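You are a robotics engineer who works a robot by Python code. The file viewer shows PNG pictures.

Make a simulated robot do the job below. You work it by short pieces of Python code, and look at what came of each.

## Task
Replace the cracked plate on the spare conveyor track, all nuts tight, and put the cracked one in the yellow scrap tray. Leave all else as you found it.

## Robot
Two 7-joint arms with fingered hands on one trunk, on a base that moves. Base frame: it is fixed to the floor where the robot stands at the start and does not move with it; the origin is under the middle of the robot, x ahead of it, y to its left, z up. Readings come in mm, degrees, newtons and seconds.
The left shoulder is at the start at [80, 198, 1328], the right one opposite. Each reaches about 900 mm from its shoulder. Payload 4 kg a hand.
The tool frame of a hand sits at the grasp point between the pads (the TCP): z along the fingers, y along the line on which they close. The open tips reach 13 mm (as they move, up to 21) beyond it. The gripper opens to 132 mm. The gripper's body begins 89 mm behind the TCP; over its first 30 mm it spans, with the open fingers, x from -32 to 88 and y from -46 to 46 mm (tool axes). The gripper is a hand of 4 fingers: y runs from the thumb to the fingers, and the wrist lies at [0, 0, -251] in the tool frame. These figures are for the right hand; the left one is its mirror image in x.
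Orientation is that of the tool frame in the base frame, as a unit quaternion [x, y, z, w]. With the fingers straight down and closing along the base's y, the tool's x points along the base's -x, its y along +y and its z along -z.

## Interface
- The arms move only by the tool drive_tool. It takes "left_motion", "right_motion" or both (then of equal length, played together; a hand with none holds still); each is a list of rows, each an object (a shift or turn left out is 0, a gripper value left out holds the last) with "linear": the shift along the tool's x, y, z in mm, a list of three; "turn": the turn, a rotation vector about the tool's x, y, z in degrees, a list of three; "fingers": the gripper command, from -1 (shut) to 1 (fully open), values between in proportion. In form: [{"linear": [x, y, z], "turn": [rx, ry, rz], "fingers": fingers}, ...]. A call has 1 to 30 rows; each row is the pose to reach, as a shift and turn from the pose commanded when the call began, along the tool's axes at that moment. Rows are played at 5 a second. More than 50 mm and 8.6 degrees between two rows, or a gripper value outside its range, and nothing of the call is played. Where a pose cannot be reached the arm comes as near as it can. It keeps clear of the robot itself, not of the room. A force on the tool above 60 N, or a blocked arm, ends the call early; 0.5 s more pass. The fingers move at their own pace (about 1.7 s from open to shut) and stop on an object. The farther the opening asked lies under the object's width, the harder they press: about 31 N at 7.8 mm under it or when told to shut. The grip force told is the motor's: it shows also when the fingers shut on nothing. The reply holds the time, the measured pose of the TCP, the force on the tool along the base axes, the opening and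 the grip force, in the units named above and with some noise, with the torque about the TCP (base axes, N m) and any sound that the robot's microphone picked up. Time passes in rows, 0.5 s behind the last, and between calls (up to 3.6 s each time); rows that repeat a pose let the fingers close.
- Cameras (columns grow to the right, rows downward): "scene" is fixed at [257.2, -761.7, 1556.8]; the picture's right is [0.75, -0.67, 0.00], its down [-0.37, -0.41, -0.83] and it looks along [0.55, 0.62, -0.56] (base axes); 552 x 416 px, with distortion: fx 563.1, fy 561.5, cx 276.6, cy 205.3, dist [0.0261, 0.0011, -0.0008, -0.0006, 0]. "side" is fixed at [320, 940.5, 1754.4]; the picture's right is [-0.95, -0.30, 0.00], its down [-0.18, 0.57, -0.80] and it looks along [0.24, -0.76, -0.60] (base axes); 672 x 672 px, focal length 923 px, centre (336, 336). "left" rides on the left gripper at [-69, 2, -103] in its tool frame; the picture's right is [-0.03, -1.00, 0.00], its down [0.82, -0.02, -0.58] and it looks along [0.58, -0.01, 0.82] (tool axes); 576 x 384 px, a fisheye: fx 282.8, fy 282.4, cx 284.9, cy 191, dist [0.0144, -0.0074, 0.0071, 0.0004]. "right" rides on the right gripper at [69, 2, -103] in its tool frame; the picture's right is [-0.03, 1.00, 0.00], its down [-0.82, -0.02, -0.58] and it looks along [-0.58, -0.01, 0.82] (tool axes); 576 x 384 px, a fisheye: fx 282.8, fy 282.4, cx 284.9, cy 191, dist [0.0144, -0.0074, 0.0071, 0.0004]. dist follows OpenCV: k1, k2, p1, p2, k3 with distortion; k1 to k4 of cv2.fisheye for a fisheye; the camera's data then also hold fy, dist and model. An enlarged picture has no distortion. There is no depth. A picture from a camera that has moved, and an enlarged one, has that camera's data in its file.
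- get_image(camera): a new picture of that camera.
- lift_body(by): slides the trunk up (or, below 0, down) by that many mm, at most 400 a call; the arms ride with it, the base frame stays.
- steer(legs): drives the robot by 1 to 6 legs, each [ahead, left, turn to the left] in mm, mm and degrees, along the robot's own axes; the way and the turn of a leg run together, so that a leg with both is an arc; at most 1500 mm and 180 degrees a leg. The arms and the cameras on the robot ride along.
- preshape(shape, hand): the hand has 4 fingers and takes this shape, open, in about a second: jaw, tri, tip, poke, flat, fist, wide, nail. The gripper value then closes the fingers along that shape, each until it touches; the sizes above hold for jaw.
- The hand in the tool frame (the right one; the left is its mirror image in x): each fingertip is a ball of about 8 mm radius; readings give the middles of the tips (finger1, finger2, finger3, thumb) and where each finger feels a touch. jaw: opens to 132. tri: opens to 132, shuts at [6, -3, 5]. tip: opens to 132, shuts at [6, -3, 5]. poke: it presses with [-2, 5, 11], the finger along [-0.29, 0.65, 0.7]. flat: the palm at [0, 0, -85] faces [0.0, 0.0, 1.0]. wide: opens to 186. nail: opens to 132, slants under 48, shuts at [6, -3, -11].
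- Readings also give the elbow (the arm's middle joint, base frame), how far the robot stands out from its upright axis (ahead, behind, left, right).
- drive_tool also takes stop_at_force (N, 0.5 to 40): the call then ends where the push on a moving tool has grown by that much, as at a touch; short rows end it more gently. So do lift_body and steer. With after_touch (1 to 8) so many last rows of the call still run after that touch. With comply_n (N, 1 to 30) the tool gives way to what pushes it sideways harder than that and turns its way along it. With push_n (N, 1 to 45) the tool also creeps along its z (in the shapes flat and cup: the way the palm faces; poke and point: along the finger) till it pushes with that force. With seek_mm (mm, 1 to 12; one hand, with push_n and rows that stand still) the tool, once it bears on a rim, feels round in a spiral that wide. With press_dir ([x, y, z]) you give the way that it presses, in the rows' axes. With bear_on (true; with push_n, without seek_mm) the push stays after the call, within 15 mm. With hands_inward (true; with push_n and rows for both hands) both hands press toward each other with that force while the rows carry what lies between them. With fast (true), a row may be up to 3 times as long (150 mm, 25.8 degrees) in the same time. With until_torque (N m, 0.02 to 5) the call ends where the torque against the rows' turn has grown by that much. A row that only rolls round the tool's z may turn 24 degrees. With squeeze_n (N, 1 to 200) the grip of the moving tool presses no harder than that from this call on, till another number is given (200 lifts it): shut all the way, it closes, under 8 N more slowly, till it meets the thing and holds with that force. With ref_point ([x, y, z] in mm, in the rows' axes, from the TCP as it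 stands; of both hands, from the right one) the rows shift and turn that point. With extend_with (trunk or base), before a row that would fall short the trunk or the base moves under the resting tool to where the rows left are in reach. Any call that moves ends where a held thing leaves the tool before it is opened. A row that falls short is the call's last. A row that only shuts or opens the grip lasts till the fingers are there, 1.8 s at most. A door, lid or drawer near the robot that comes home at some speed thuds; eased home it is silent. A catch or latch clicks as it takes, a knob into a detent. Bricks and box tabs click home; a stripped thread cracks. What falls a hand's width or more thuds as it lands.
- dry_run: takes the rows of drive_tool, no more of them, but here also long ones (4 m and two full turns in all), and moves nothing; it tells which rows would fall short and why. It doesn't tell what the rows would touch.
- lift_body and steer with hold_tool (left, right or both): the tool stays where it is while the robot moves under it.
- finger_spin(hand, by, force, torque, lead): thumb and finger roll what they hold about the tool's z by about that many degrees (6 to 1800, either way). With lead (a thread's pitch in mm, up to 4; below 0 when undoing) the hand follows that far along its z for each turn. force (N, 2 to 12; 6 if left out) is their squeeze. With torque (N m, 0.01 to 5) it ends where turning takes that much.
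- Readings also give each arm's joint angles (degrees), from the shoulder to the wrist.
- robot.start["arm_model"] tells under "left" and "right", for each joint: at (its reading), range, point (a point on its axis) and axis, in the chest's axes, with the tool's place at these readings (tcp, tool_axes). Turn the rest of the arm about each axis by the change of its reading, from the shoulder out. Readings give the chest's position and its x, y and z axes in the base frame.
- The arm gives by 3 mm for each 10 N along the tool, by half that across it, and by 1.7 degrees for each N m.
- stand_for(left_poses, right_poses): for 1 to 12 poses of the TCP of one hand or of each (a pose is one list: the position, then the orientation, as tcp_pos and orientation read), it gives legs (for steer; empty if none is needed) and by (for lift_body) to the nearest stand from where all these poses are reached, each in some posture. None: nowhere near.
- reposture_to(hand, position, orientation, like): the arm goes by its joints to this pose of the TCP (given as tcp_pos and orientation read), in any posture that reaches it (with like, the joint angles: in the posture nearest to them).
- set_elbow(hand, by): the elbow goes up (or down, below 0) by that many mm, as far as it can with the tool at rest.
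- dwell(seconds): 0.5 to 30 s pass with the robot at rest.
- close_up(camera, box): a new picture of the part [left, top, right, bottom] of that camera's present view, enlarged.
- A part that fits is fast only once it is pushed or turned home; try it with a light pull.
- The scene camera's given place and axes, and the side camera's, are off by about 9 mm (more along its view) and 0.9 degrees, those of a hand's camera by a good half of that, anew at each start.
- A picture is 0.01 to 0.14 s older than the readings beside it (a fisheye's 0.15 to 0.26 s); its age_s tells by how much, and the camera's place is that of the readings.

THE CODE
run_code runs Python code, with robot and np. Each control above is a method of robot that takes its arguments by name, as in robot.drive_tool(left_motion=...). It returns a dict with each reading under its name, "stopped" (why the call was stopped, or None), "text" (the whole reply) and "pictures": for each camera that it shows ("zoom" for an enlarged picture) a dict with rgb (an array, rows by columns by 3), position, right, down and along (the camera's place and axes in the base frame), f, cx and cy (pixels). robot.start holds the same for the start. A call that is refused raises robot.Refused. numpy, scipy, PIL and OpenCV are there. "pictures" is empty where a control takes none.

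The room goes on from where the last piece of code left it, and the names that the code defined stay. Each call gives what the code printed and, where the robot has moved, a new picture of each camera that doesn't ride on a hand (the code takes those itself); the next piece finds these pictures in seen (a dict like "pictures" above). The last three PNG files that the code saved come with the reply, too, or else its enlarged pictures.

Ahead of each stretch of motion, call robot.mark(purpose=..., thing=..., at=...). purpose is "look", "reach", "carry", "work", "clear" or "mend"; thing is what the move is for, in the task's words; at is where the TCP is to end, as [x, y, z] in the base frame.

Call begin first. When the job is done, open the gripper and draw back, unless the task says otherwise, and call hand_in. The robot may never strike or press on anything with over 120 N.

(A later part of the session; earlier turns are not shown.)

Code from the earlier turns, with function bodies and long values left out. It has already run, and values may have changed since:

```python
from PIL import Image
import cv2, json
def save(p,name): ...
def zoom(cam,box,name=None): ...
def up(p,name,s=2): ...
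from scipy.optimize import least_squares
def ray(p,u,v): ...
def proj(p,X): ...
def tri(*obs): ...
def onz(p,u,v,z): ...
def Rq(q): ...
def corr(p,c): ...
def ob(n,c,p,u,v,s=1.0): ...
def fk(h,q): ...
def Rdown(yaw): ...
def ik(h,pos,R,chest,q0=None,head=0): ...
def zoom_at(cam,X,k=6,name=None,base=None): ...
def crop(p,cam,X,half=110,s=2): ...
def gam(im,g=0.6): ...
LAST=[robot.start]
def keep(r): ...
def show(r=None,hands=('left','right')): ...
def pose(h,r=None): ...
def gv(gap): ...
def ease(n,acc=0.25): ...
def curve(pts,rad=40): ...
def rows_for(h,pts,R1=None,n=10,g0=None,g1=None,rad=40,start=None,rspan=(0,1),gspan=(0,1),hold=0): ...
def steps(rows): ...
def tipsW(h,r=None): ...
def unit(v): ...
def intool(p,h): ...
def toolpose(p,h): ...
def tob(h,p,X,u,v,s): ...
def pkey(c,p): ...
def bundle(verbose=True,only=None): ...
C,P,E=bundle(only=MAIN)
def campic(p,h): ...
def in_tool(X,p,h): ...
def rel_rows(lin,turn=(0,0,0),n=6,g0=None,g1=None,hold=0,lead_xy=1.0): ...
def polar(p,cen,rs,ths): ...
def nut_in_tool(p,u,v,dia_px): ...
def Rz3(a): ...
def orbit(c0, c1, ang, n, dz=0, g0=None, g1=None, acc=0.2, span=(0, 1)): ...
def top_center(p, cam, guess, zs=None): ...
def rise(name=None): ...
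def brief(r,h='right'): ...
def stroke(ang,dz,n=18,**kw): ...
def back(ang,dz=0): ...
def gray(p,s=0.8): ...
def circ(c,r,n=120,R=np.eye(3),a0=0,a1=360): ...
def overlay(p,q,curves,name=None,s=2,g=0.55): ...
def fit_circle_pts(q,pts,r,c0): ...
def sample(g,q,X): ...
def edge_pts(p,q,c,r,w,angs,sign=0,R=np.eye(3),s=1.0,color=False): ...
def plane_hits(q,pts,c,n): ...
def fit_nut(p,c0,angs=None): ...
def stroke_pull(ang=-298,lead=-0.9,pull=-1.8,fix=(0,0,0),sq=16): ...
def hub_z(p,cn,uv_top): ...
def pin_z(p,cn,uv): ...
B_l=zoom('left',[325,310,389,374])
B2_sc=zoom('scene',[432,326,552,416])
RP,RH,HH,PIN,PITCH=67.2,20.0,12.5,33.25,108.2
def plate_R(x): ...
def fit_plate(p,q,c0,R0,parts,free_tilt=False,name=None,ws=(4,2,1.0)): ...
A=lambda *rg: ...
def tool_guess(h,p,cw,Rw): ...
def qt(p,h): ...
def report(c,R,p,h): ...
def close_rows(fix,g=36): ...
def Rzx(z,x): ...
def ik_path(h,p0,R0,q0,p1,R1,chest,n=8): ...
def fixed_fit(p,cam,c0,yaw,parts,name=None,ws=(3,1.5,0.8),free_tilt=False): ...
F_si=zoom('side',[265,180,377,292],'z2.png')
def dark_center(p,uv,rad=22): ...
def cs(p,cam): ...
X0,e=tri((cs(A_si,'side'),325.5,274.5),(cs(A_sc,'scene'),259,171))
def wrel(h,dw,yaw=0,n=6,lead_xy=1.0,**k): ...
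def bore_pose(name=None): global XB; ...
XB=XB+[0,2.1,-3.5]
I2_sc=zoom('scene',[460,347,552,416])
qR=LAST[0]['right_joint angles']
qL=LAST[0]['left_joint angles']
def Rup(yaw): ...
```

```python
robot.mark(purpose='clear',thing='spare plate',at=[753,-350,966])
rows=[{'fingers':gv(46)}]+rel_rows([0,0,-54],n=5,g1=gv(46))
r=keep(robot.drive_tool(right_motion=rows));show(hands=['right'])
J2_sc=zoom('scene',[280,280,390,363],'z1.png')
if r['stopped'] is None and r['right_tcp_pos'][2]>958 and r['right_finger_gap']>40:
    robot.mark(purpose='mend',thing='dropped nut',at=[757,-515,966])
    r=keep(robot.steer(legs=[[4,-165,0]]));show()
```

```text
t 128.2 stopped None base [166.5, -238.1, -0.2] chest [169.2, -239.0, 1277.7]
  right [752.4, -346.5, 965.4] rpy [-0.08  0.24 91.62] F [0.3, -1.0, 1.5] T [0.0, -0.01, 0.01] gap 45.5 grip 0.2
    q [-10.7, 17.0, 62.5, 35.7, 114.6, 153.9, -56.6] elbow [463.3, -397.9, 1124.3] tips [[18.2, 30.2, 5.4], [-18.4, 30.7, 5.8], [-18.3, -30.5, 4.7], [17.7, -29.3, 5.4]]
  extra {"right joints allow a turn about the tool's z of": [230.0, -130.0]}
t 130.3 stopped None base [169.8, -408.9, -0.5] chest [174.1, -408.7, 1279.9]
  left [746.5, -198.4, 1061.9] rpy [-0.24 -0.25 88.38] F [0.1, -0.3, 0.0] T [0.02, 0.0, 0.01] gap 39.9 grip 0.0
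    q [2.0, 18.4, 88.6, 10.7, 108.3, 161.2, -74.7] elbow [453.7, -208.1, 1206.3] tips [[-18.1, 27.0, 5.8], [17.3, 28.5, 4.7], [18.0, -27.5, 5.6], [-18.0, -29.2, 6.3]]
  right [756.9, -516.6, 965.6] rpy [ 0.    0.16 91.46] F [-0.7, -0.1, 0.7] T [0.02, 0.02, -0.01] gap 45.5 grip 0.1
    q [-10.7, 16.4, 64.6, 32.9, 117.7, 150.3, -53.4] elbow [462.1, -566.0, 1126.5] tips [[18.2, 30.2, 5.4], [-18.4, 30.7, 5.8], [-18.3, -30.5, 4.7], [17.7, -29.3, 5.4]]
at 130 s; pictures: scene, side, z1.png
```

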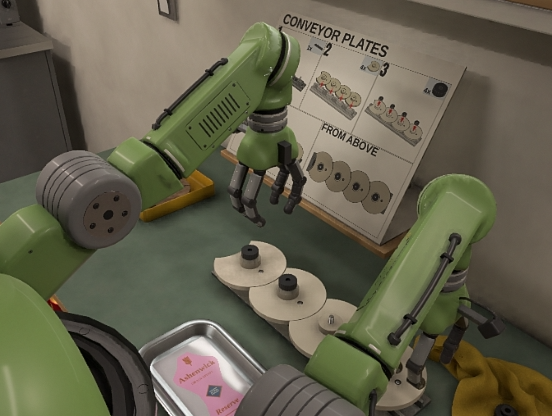

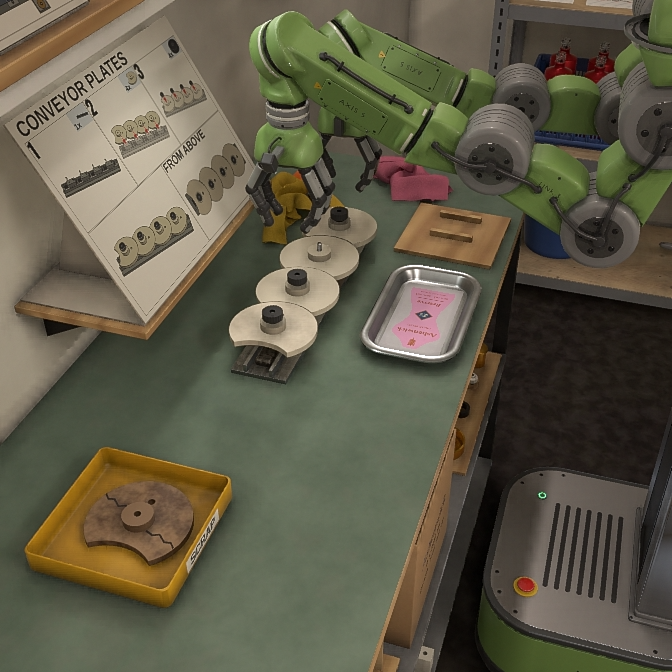

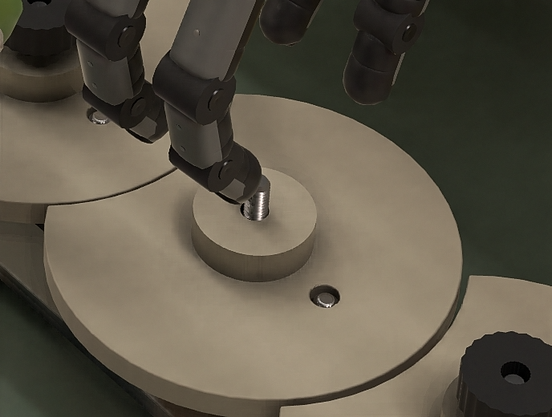

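```python
rr=rows_for('right',[[815,-575,955],[855,-616,912]],Rdown(90),n=10,g0=gv(46),g1=gv(36),rad=60,hold=1)
d=robot.dry_run(right_motion=rr)['text'];print(d)
if 'short' not in d:
    robot.mark(purpose='mend',thing='dropped nut',at=[855,-616,862])
    r=keep(robot.drive_tool(right_motion=rr));show(hands=['right'])
    K2_r=zoom('right',[150,0,420,270]);Image.fromarray(cv2.resize(gam(K2_r['rgb'],0.7),None,fx=2,fy=2,interpolation=cv2.INTER_CUBIC)).save('z1.png')
    up(robot.get_image(camera='right')['pictures']['right'],'r.png')
```

```text
every row is in reach
right fingertips at the last pose, as now bent (base frame): [[823.0, -632.0, 907.0], [823.0, -596.0, 906.0], [885.0, -596.0, 907.0], [884.0, -632.0, 907.0]]
t 132.7 stopped None base [169.8, -408.8, -0.5] chest [174.0, -406.7, 1279.9]
  right [854.1, -615.5, 912.4] rpy [ 0.08  0.08 90.  ] F [0.1, -0.5, -0.9] T [0.02, 0.0, 0.02] gap 36.3 grip 0.1
    q [0.4, 48.5, 23.7, 26.9, 137.3, 123.0, -43.6] elbow [544.5, -612.0, 1151.4] tips [[18.0, 25.8, 4.7], [-18.2, 27.3, 5.5], [-18.1, -27.0, 5.3], [17.6, -26.0, 5.5]]
  extra {"right joints allow a turn about the tool's z of": [220.0, -130.0]}
at 133 s; pictures: scene, side, z1.png, r.png
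```

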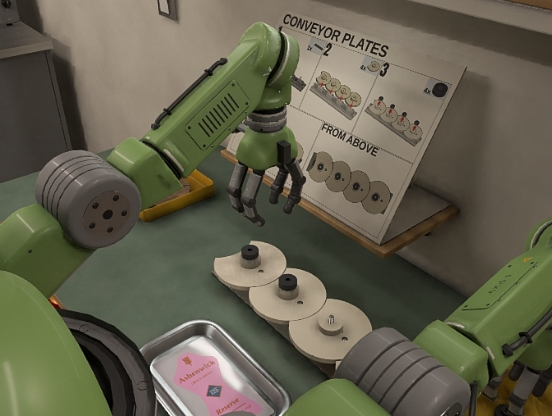

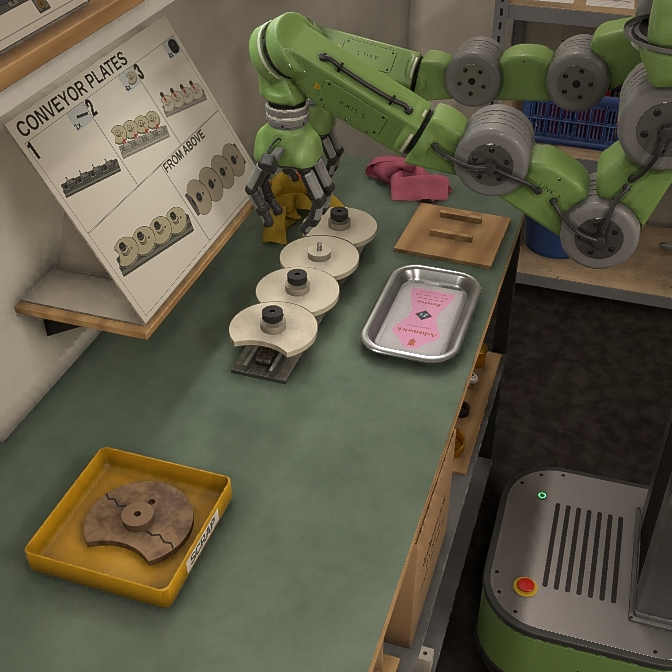

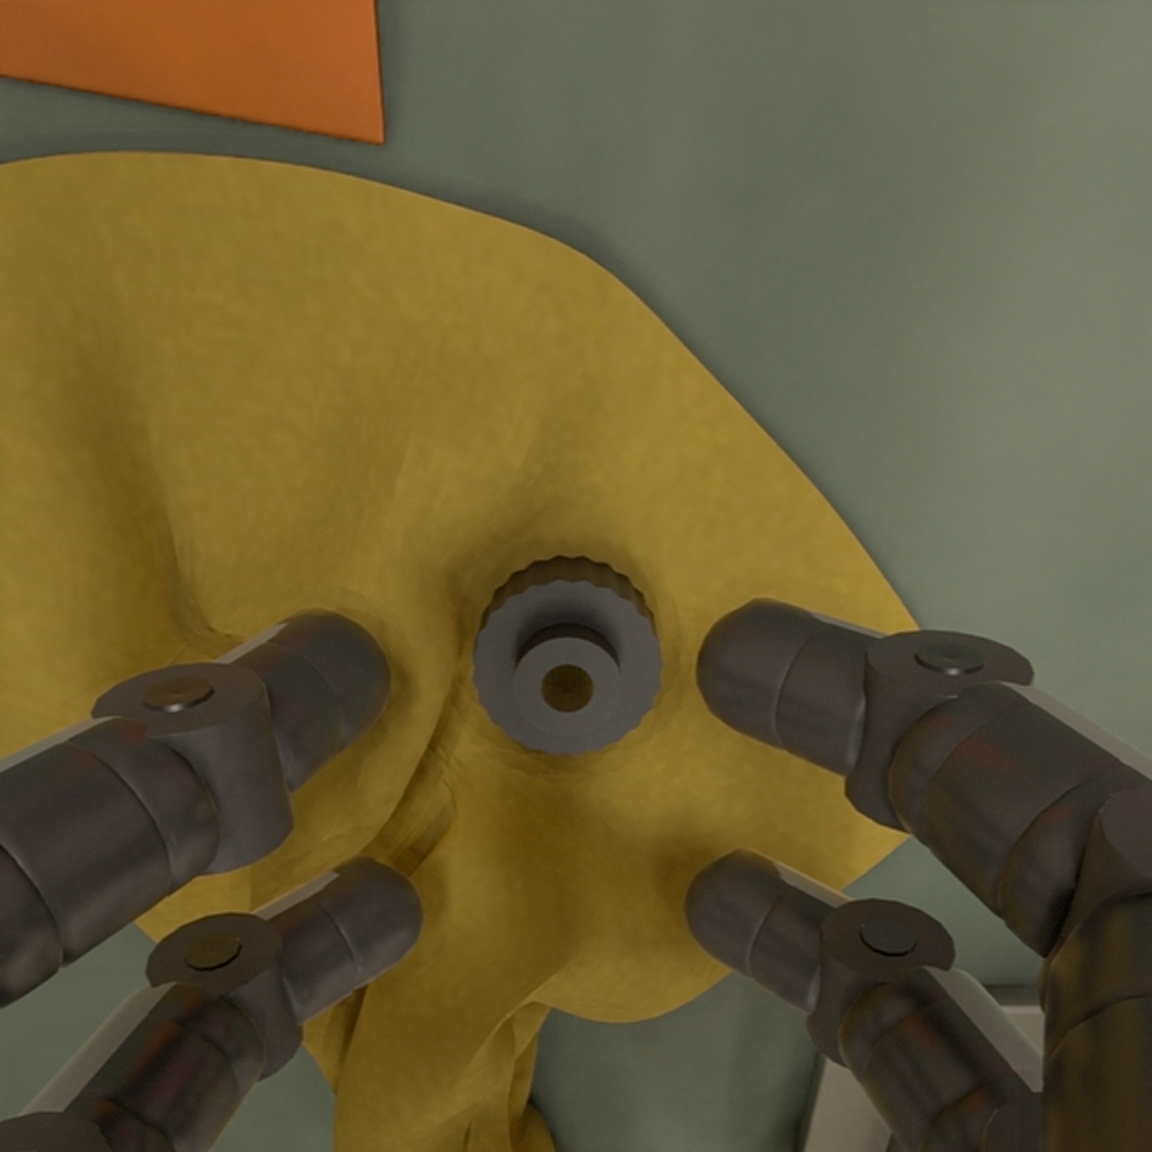

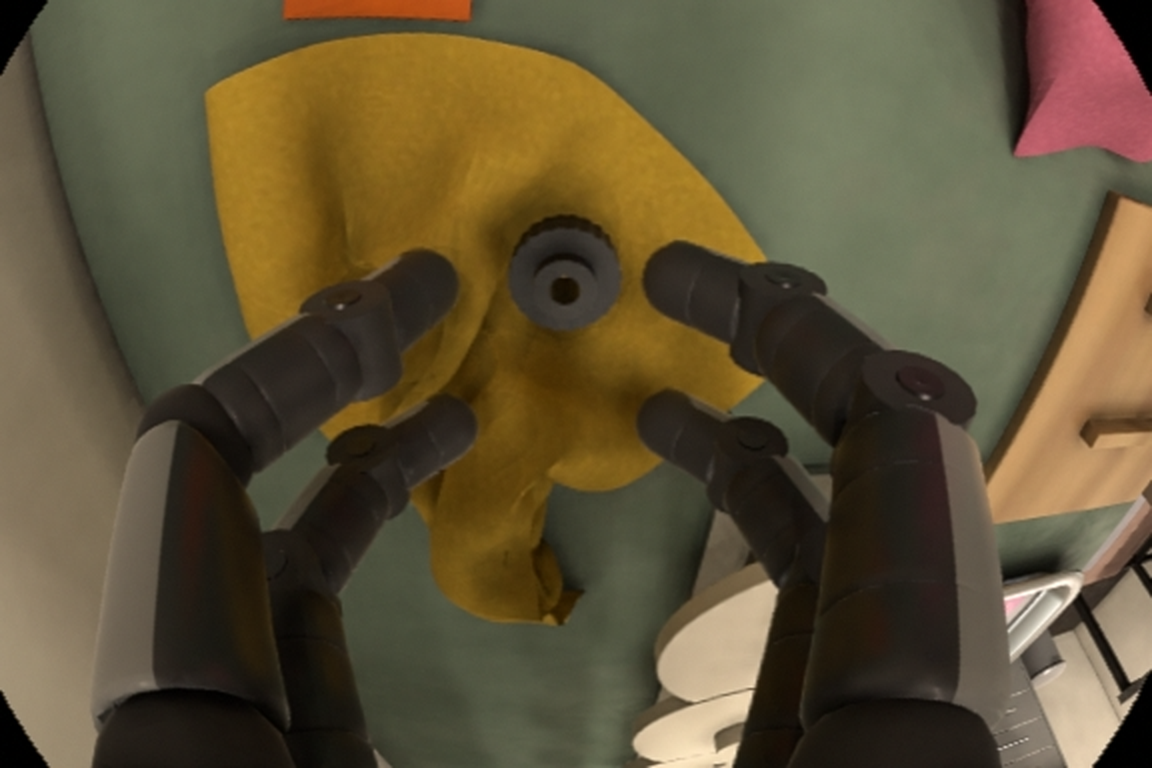

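```python
partsN=[('knurl',[0,0,0],16.1,A((0,357,3))),('collar',[0,0,6.0],9.0,A((0,350,10))),('bore',[0,0,6.0],4.3,A((0,345,15)))]
c0,R0=tool_guess('right',K2_r,[854.7,-615.9,860.6],np.eye(3))
cN,RN,info=fit_plate(K2_r,qt(K2_r,'right'),c0,R0,partsN,name='z1.png',ws=(3,1.5,0.8));print(info);report(cN,RN,K2_r,'right')
```

```text
{'knurl': (0.0, 0.11), 'collar': (-0.0, 0.08), 'bore': (-0.1, 0.11)}
 in tool [-2.83  2.19 48.58]  world [ 854.15 -613.55  862.93] rpy [ -0.    -0.   105.52]
at 133 s; pictures: z1.png
```

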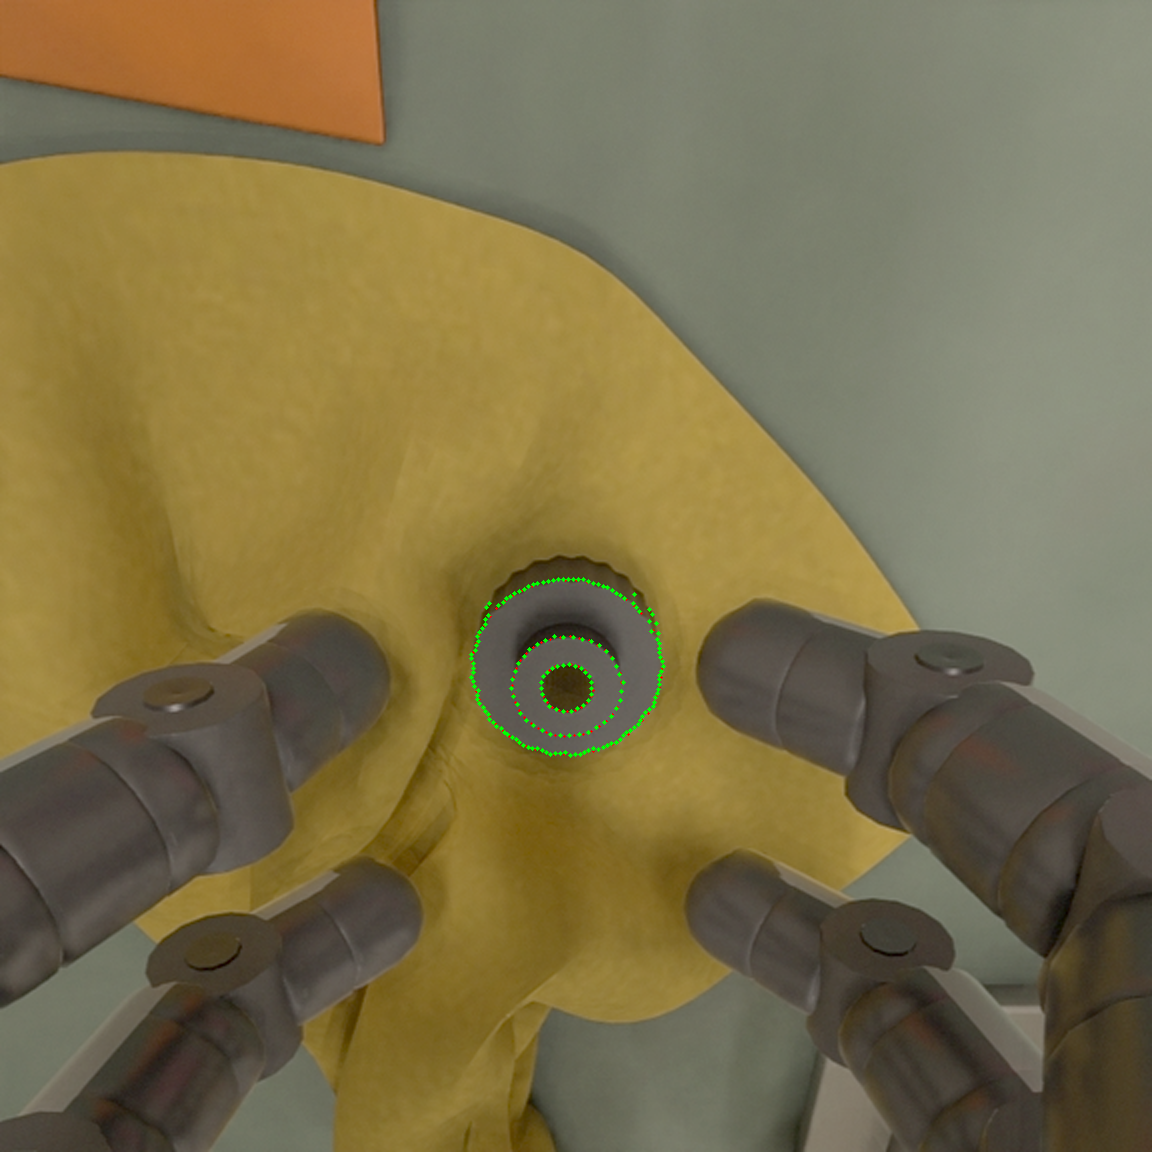

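```python
r=keep(robot.drive_tool(right_motion=rel_rows([-2.0,1.6,51],n=10,g0=gv(36),g1=gv(30),lead_xy=0.4),stop_at_force=3));show(hands=['right'])
L2_r=zoom('right',[180,80,380,280])
cN,RN,info=fit_plate(L2_r,qt(L2_r,'right'),[0,0,2],RN,partsN,name='z1.png',ws=(4,2,0.8));print(info);report(cN,RN,L2_r,'right')
```

```text
t 135.9 stopped stopped in row 10 (right hand): the force on the tool changed by as much as was asked; the commanded pose now lies on the row's line, as far along as the tool got base [169.8, -408.8, -0.5] chest [173.9, -406.7, 1279.9]
  right [853.3, -613.2, 864.1] rpy [-0.16  0.16 90.  ] F [0.3, 0.4, 3.6] T [-0.02, -0.04, -0.02] gap 22.1 grip 3.9
    q [0.2, 49.2, 16.4, 27.9, 142.2, 114.2, -38.5] elbow [543.8, -606.7, 1132.2] tips [[17.5, 15.6, 4.3], [-18.1, 16.1, 2.9], [-17.2, -16.1, 3.7], [17.9, -16.3, 3.9]]
  extra {'right_touch': [None, [-13.5, 10.9, 2.8], None, None], "right joints allow a turn about the tool's z of": [210.0, -140.0], 'stopped in row 10 (right hand)': "the force on the tool changed by as much as was asked; the commanded pose now lies on the row's line, as far along as the tool got"}
{'knurl': (-0.06, 0.31), 'collar': (-0.05, 0.42), 'bore': (-0.37, 0.56)}
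 in tool [ 3.64  0.9  -6.1 ]  world [ 852.36 -616.14  869.27] rpy [-0.19  0.1  80.2 ]
at 136 s; pictures: scene, side, z1.png
```

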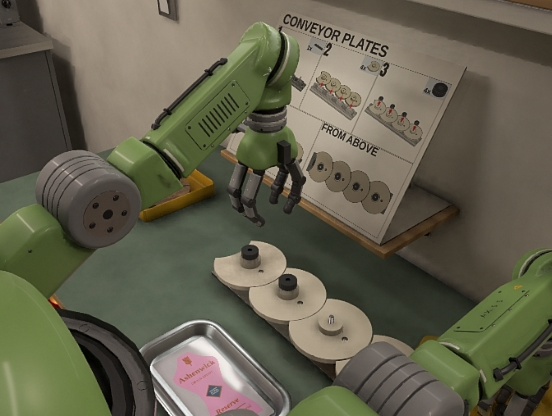

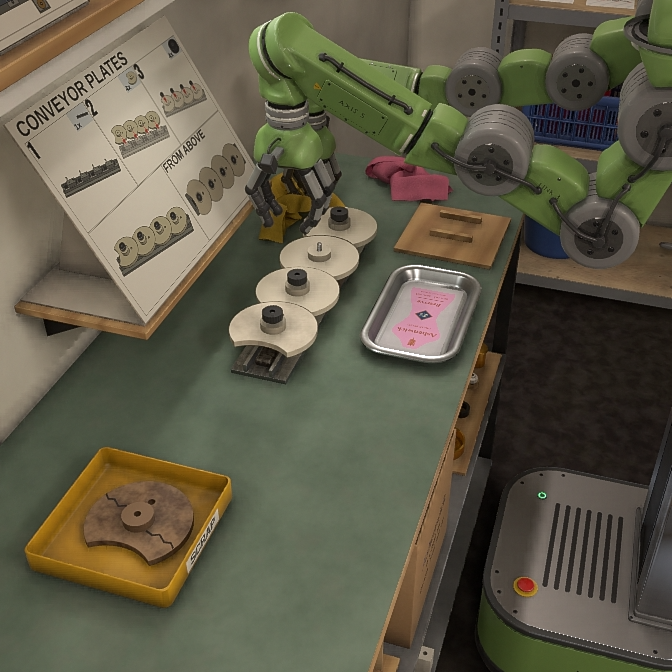

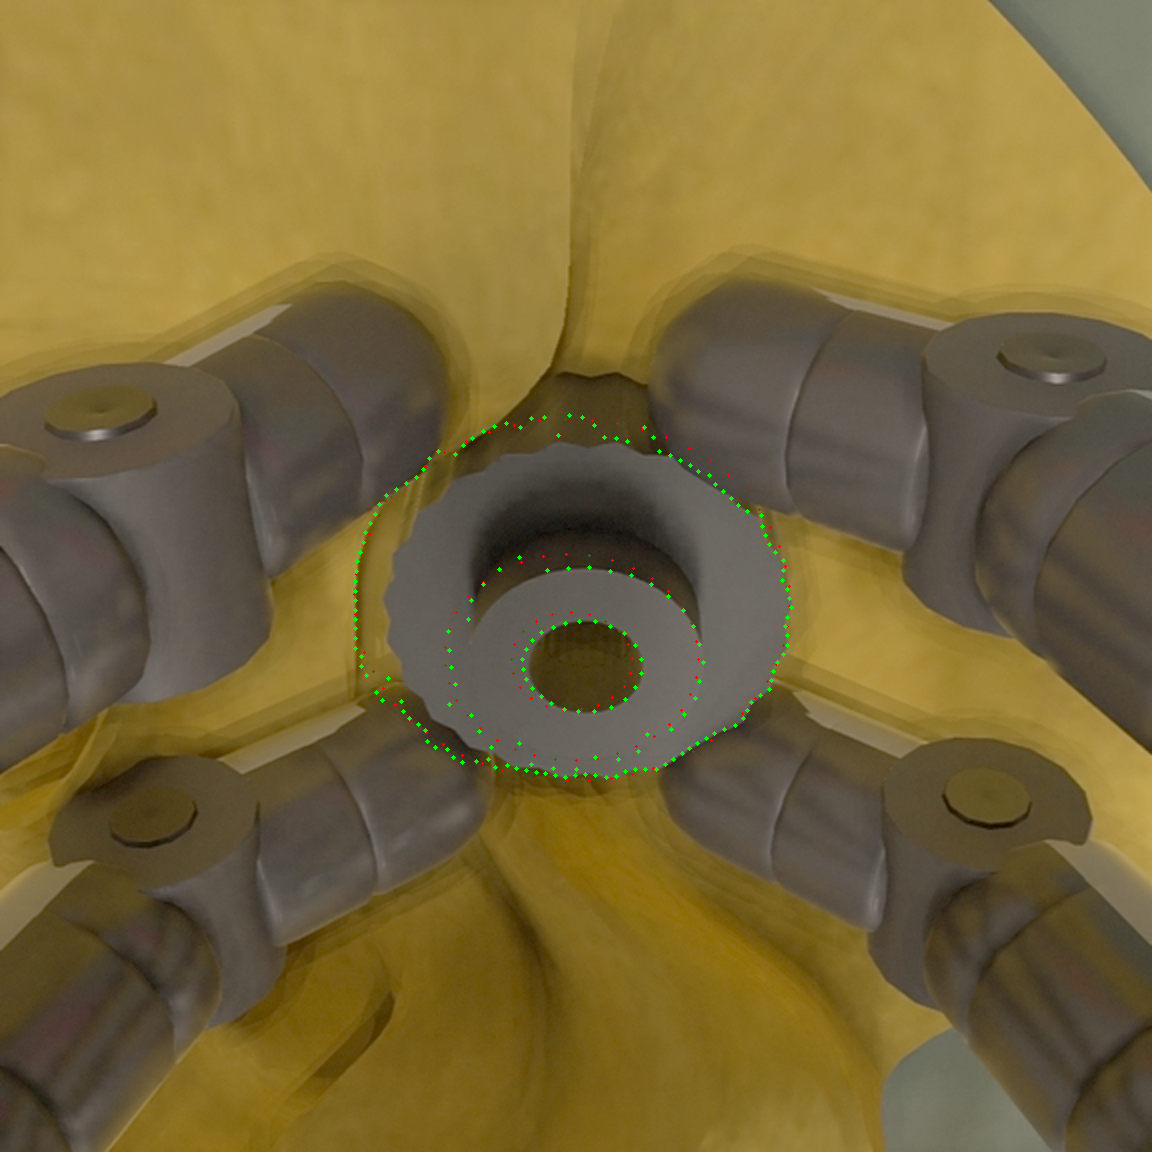

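```python
fix=[0,1.0,-1.2]
r=keep(robot.drive_tool(right_motion=[{'linear':fix,'fingers':gv(18)},{'linear':fix,'fingers':-1},{'linear':fix,'fingers':-1},{'linear':fix,'fingers':-1}],squeeze_n=10));show(hands=['right'])
M2_r=zoom('right',[180,80,380,280])
partsN2=[('knurl',[0,0,0],16.1,A((0,357,3))),('collar',[0,0,6.0],9.0,A((0,350,10))),('bore',[0,0,6.0],4.2,A((0,345,15)))]
def fit_nut_collar(p,c0,name=None,free_tilt=False):
    c,R,info=fit_plate(p,qt(p,'right'),c0,np.diag([-1.,1,-1]),partsN2[1:],ws=(3,1.5))
    c,R,info=fit_plate(p,qt(p,'right'),c,R,partsN2,name=name,ws=(1.2,0.8),free_tilt=free_tilt);print(c,R[:,2],info);return c
cN=fit_nut_collar(M2_r,[0,0.5,2],'z1.png')
```

```text
t 137.2 stopped None base [169.8, -408.8, -0.5] chest [174.0, -406.7, 1279.9]
  right [853.3, -611.4, 864.3] rpy [ 0.    0.16 90.  ] F [0.7, -0.5, 2.2] T [-0.03, -0.02, 0.03] gap 10.4 grip 8.5
    q [0.1, 49.0, 16.7, 28.0, 142.0, 114.6, -38.6] elbow [539.4, -609.2, 1129.8] tips [[17.7, 8.6, 2.8], [-18.3, 10.6, 4.1], [-18.3, -10.6, 4.1], [18.9, -9.2, 4.3]]
  extra {'left_mean force': [0.12, 0.05, -0.15], 'right_mean force': [0.2, 0.12, 1.0], 'right_touch': [[13.8, 6.3, 6.6], [-13.6, 7.1, 3.3], [-13.3, -7.2, 2.6], [14.5, -5.6, 4.8]], "right joints allow a turn about the tool's z of": [210.0, -140.0]}
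[-1.93 -0.08  0.82] [-0. -0. -1.] {'knurl': (-0.07, 0.32), 'collar': (0.02, 0.1), 'bore': (0.13, 0.08)}
at 137 s; pictures: scene, side, z1.png
```

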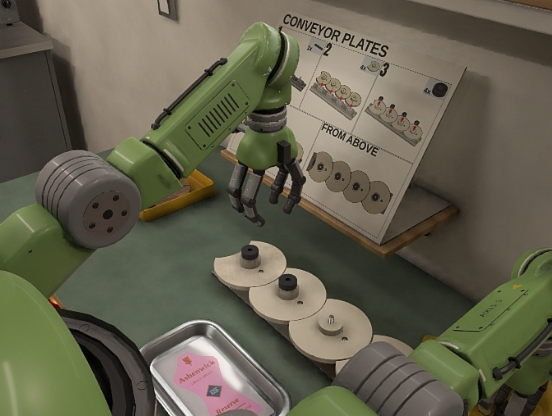

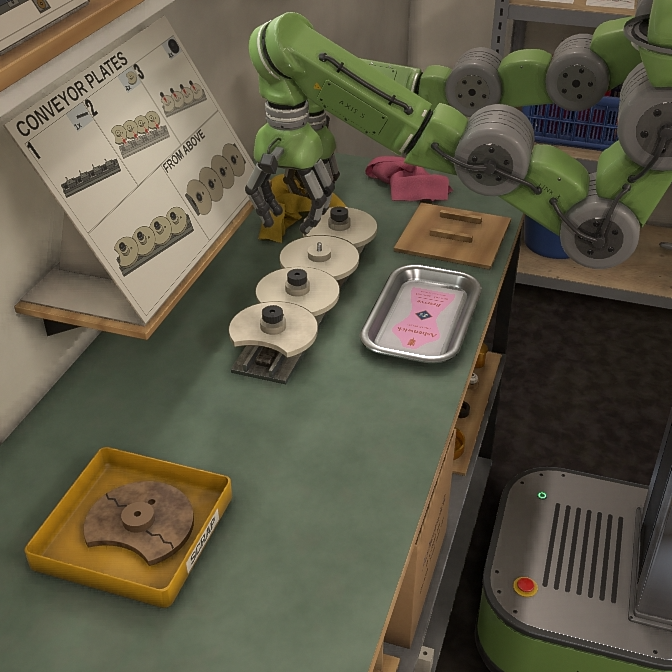

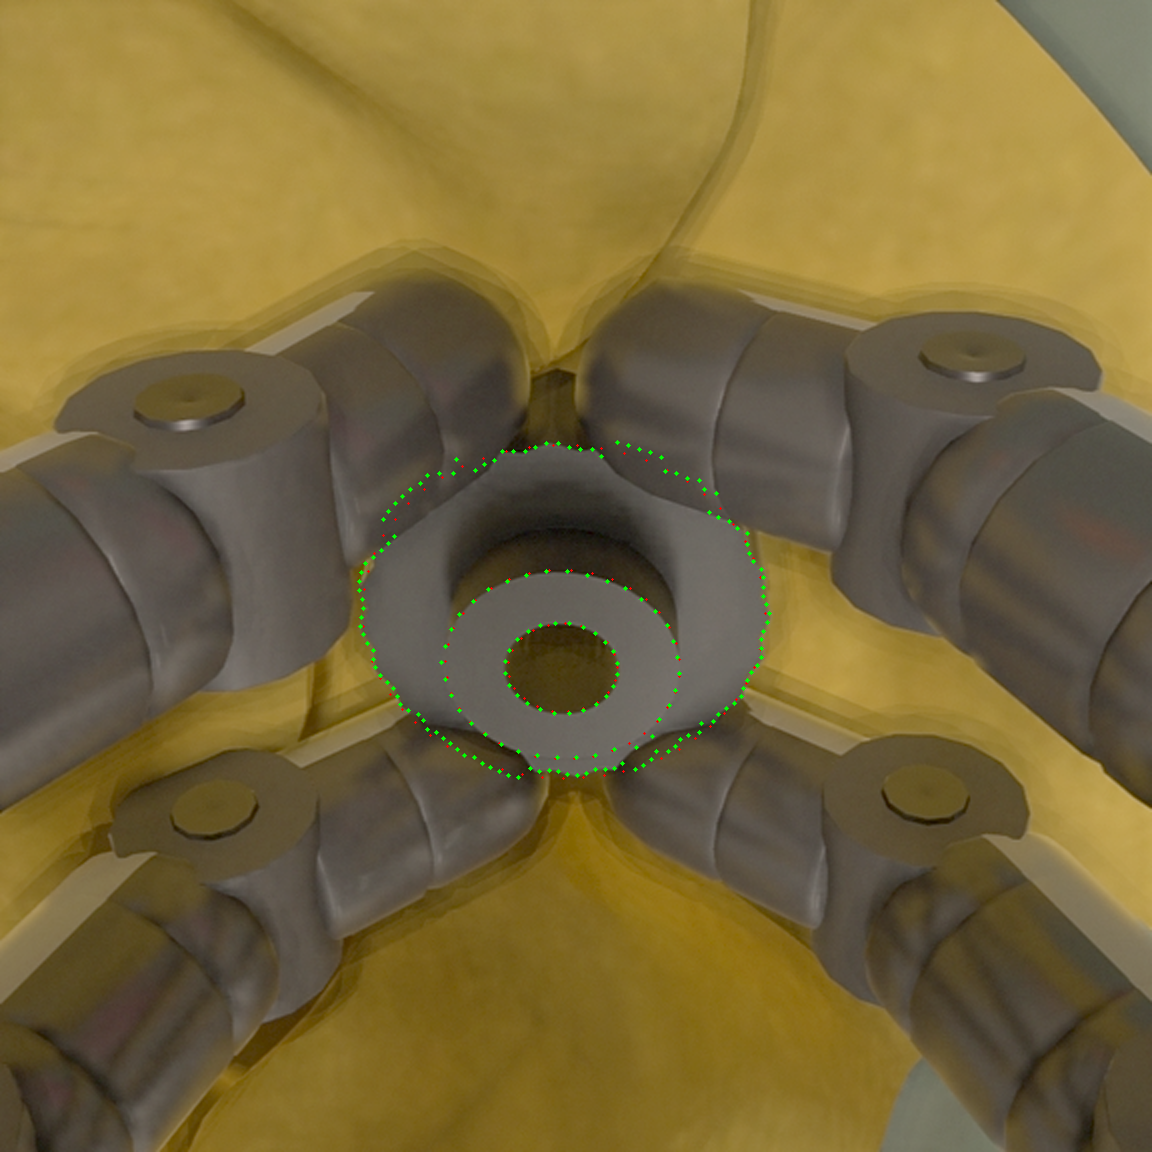

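```python
r=keep(robot.drive_tool(right_motion=rel_rows([0,0,-22],n=6,hold=1)));show(hands=['right'])
N2_r=zoom('right',[180,80,380,280])
cN=fit_nut_collar(N2_r,cN,'z1.png')
up(robot.get_image(camera='right')['pictures']['right'],'r.png')
p=robot.get_image(camera='left')['pictures']['left'];u,v=proj(corr(p,C['left']),[853,-613,875])[0];print(u,v)
O2_l=zoom('left',[int(u-35),int(v-35),int(u+35),min(384,int(v+35))]);Image.fromarray(gam(O2_l['rgb'],0.6)).save('z2.png')
```

```text
t 139.4 stopped None base [169.8, -408.8, -0.5] chest [174.1, -406.8, 1279.9]
  right [850.8, -612.5, 885.4] rpy [ 0.  0. 90.] F [0.9, -0.8, 1.0] T [-0.02, -0.01, 0.0] gap 6.5 grip 6.7
    q [0.2, 47.2, 21.2, 28.6, 139.4, 119.5, -41.3] elbow [539.2, -607.8, 1137.1] tips [[18.7, 8.8, 3.7], [-17.6, 10.5, 3.6], [-18.3, -10.6, 4.1], [19.3, -8.7, 4.6]]
  extra {'right_touch': [[13.6, 7.2, 6.8], [-13.7, 7.9, 4.3], [-14.4, -6.2, 4.3], [13.9, -5.9, 5.1]], "right joints allow a turn about the tool's z of": [210.0, -130.0]}
[-1.73 -0.03  1.44] [-0. -0. -1.] {'knurl': (-0.08, 0.31), 'collar': (0.02, 0.12), 'bore': (0.13, 0.13)}
341.6209462839037 311.18911183221957
at 139 s; pictures: scene, side, z1.png, r.png, z2.png
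```

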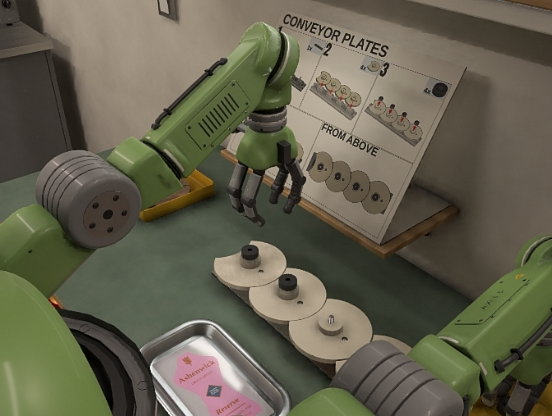

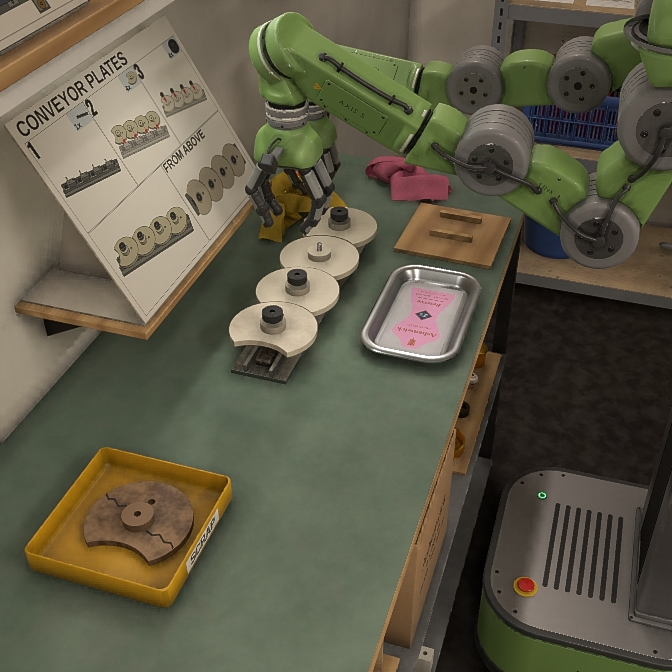

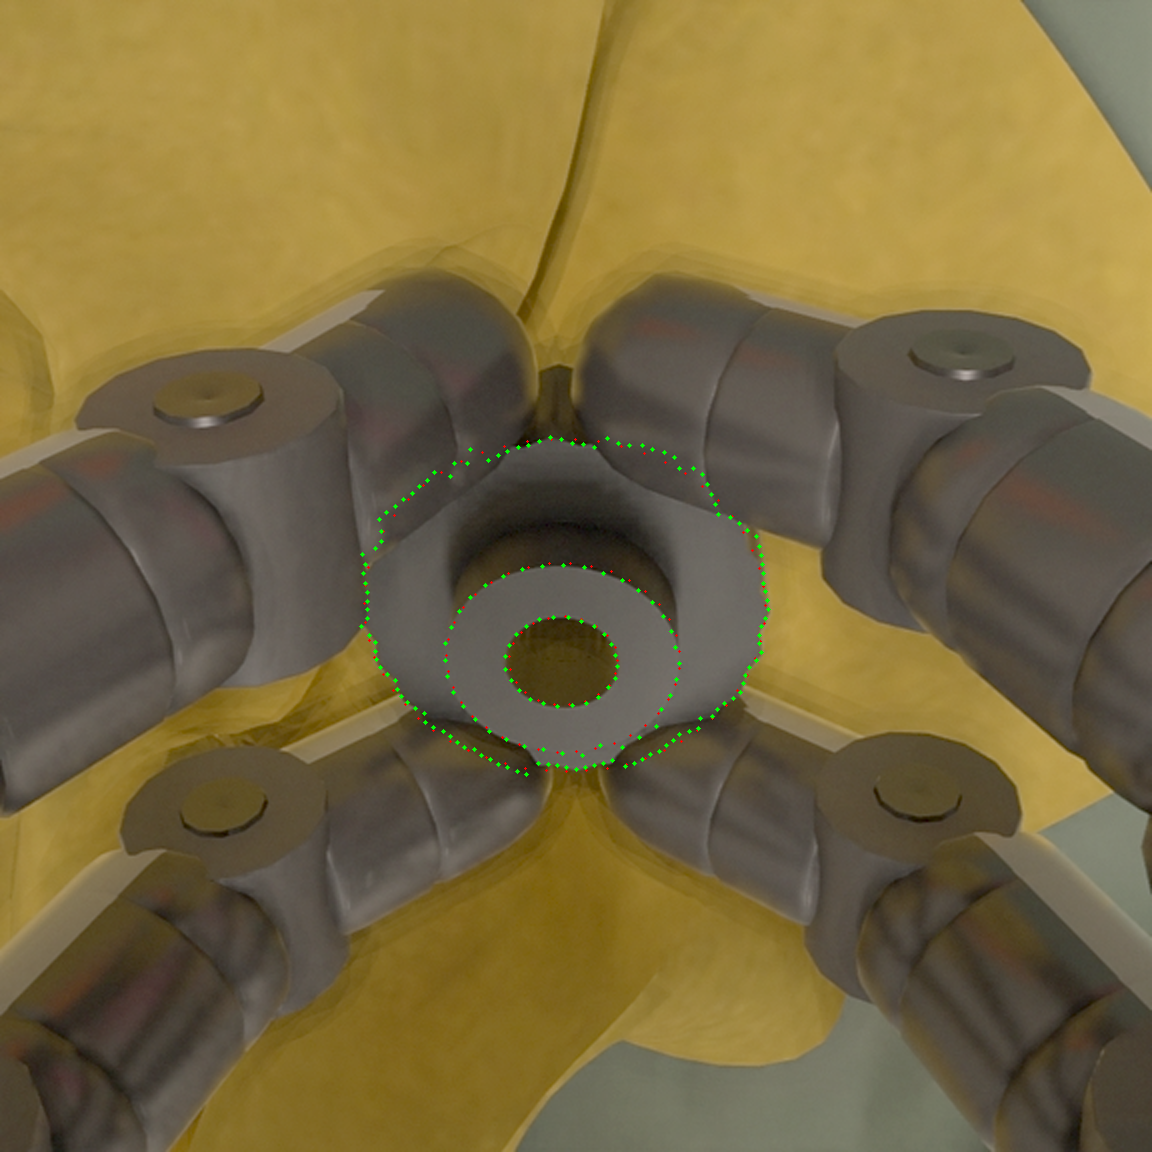

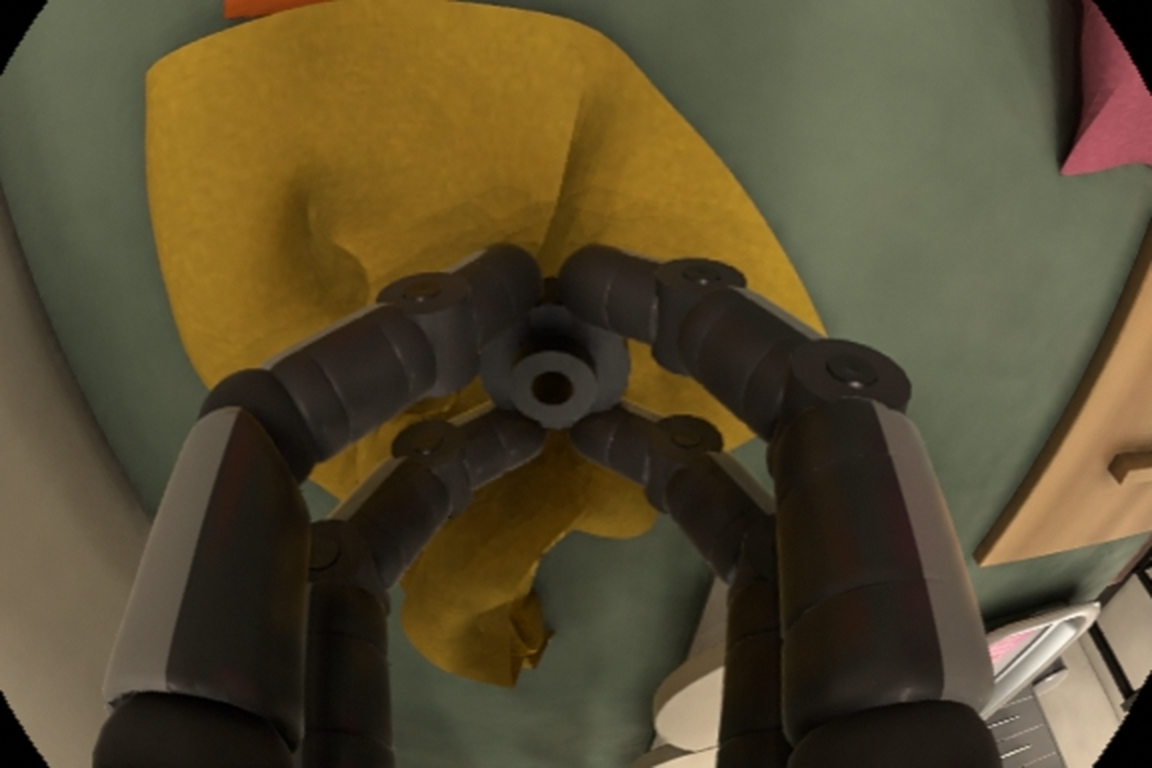

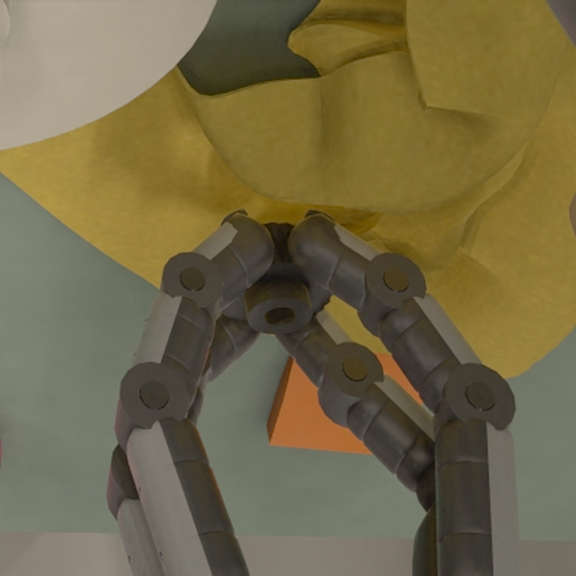

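```python
robot.mark(purpose='mend',thing='dropped nut',at=[851,-612,975])
r=keep(robot.lift_body(by=90));show()
N2_r=zoom('right',[180,80,380,280])
cN=fit_nut_collar(N2_r,cN,'z1.png')
up(robot.get_image(camera='right')['pictures']['right'],'r.png')
```

```text
t 141.1 stopped None base [169.8, -408.8, -0.5] chest [173.8, -406.9, 1368.5]
  left [745.9, -198.0, 1150.2] rpy [-0.24 -0.08 88.54] F [0.7, 0.4, 0.1] T [0.03, 0.0, 0.01] gap 39.9 grip 0.1
    q [2.0, 18.6, 89.0, 10.2, 108.4, 161.1, -74.6] elbow [454.8, -203.8, 1296.1] tips [[-18.1, 27.0, 5.8], [17.3, 28.5, 4.7], [18.0, -27.5, 5.6], [-18.0, -29.2, 6.3]]
  right [850.5, -612.9, 976.1] rpy [ 0.16  0.   90.  ] F [0.0, -0.1, 0.5] T [-0.03, -0.01, 0.01] gap 6.5 grip 6.3
    q [0.2, 46.9, 22.0, 28.3, 139.2, 119.7, -41.5] elbow [540.2, -611.5, 1227.4] tips [[18.7, 8.8, 3.7], [-17.6, 10.5, 3.6], [-18.3, -10.6, 4.1], [19.3, -8.7, 4.6]]
  extra {'right_touch': [[13.3, 6.9, 5.9], [-13.4, 6.8, 3.2], [-13.8, -6.3, 4.2], [13.6, -5.9, 4.6]]}
[-2.09 -0.07  1.84] [-0. -0. -1.] {'knurl': (-0.06, 0.29), 'collar': (0.05, 0.12), 'bore': (0.15, 0.09)}
at 141 s; pictures: scene, side, z1.png, r.png
```

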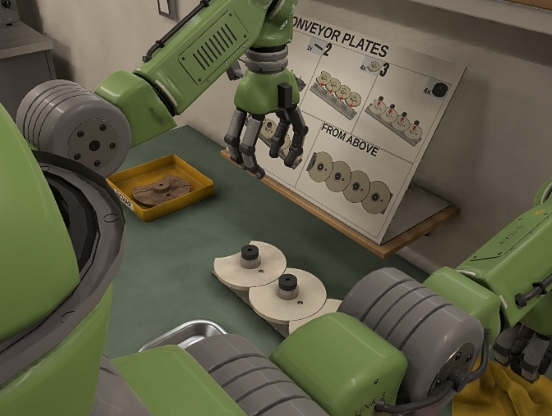

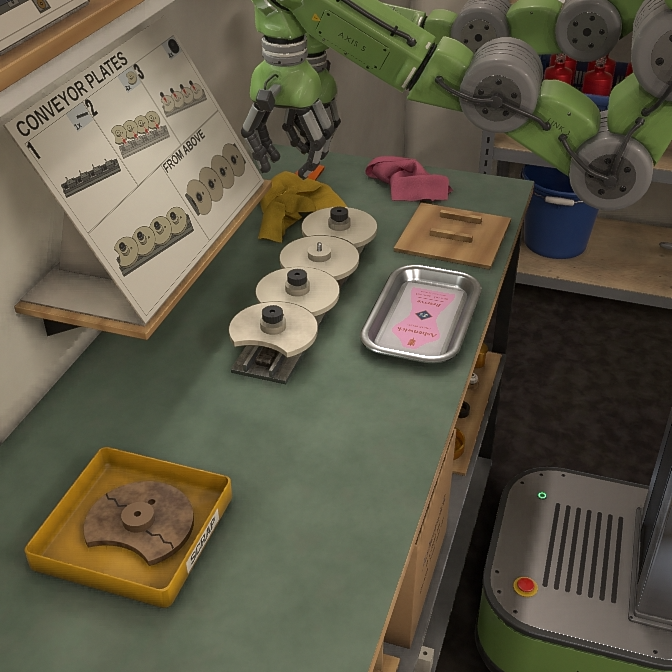

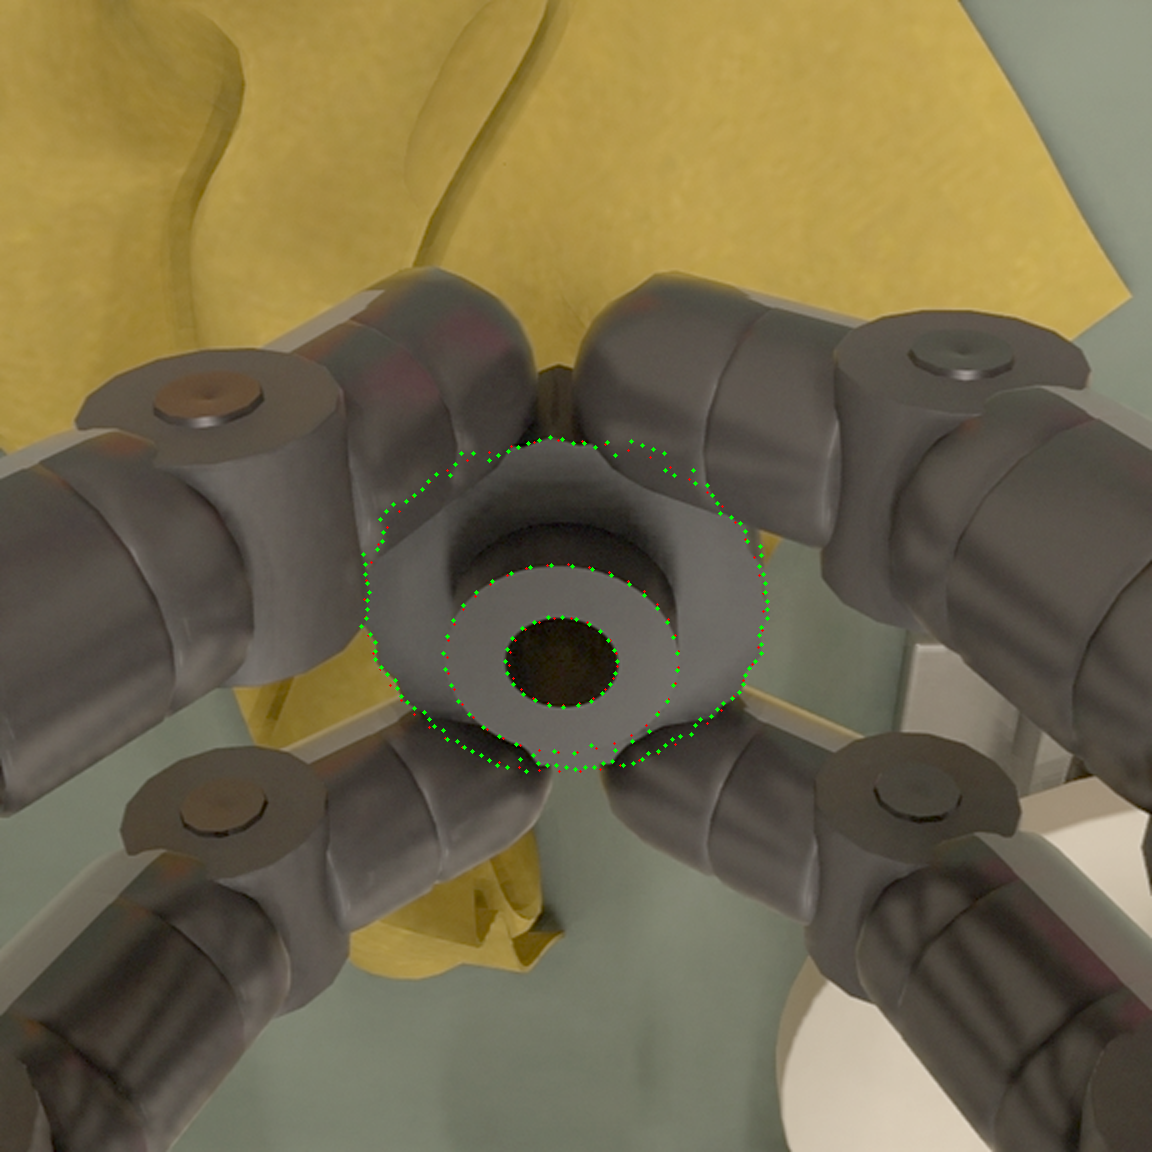

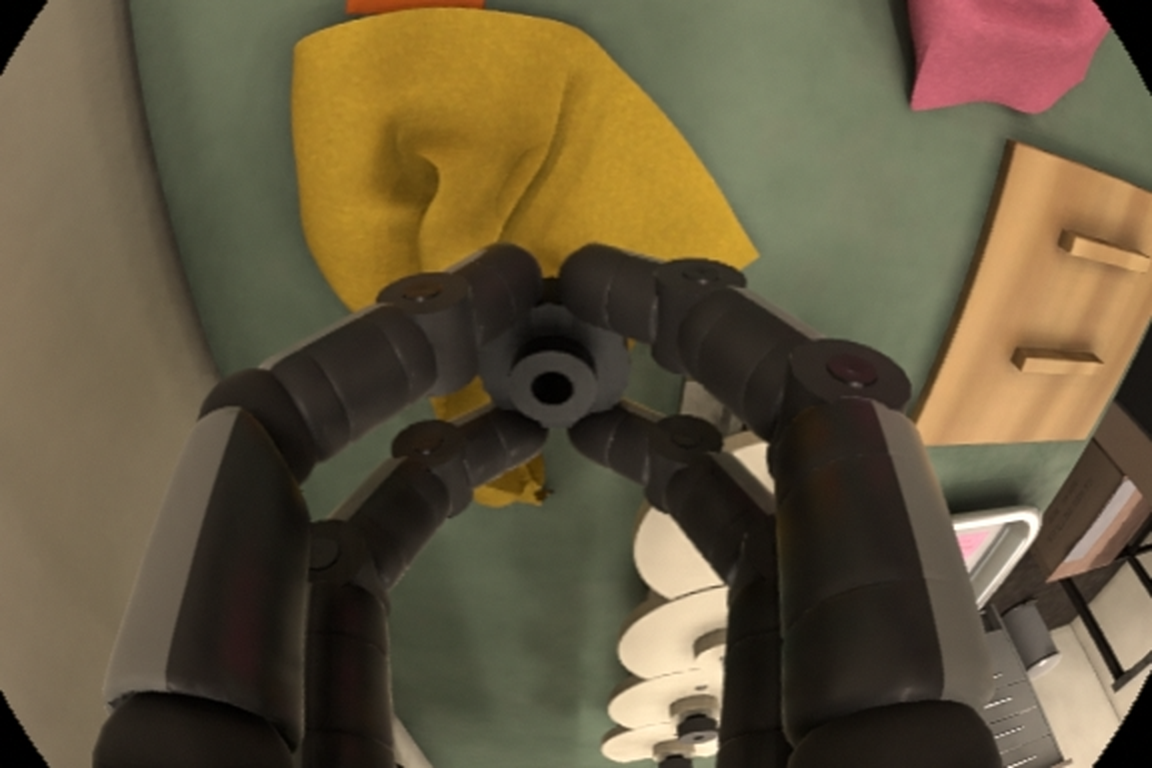

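```python
U1=zoom('scene',[400,0,552,115],'z1.png');U2=zoom('side',[0,0,200,200],'z2.png')
pl4=robot.get_image(camera='left')['pictures']['left'];up(pl4,'l.png')
```

```text
at 141 s; pictures: z1.png, z2.png, l.png
```

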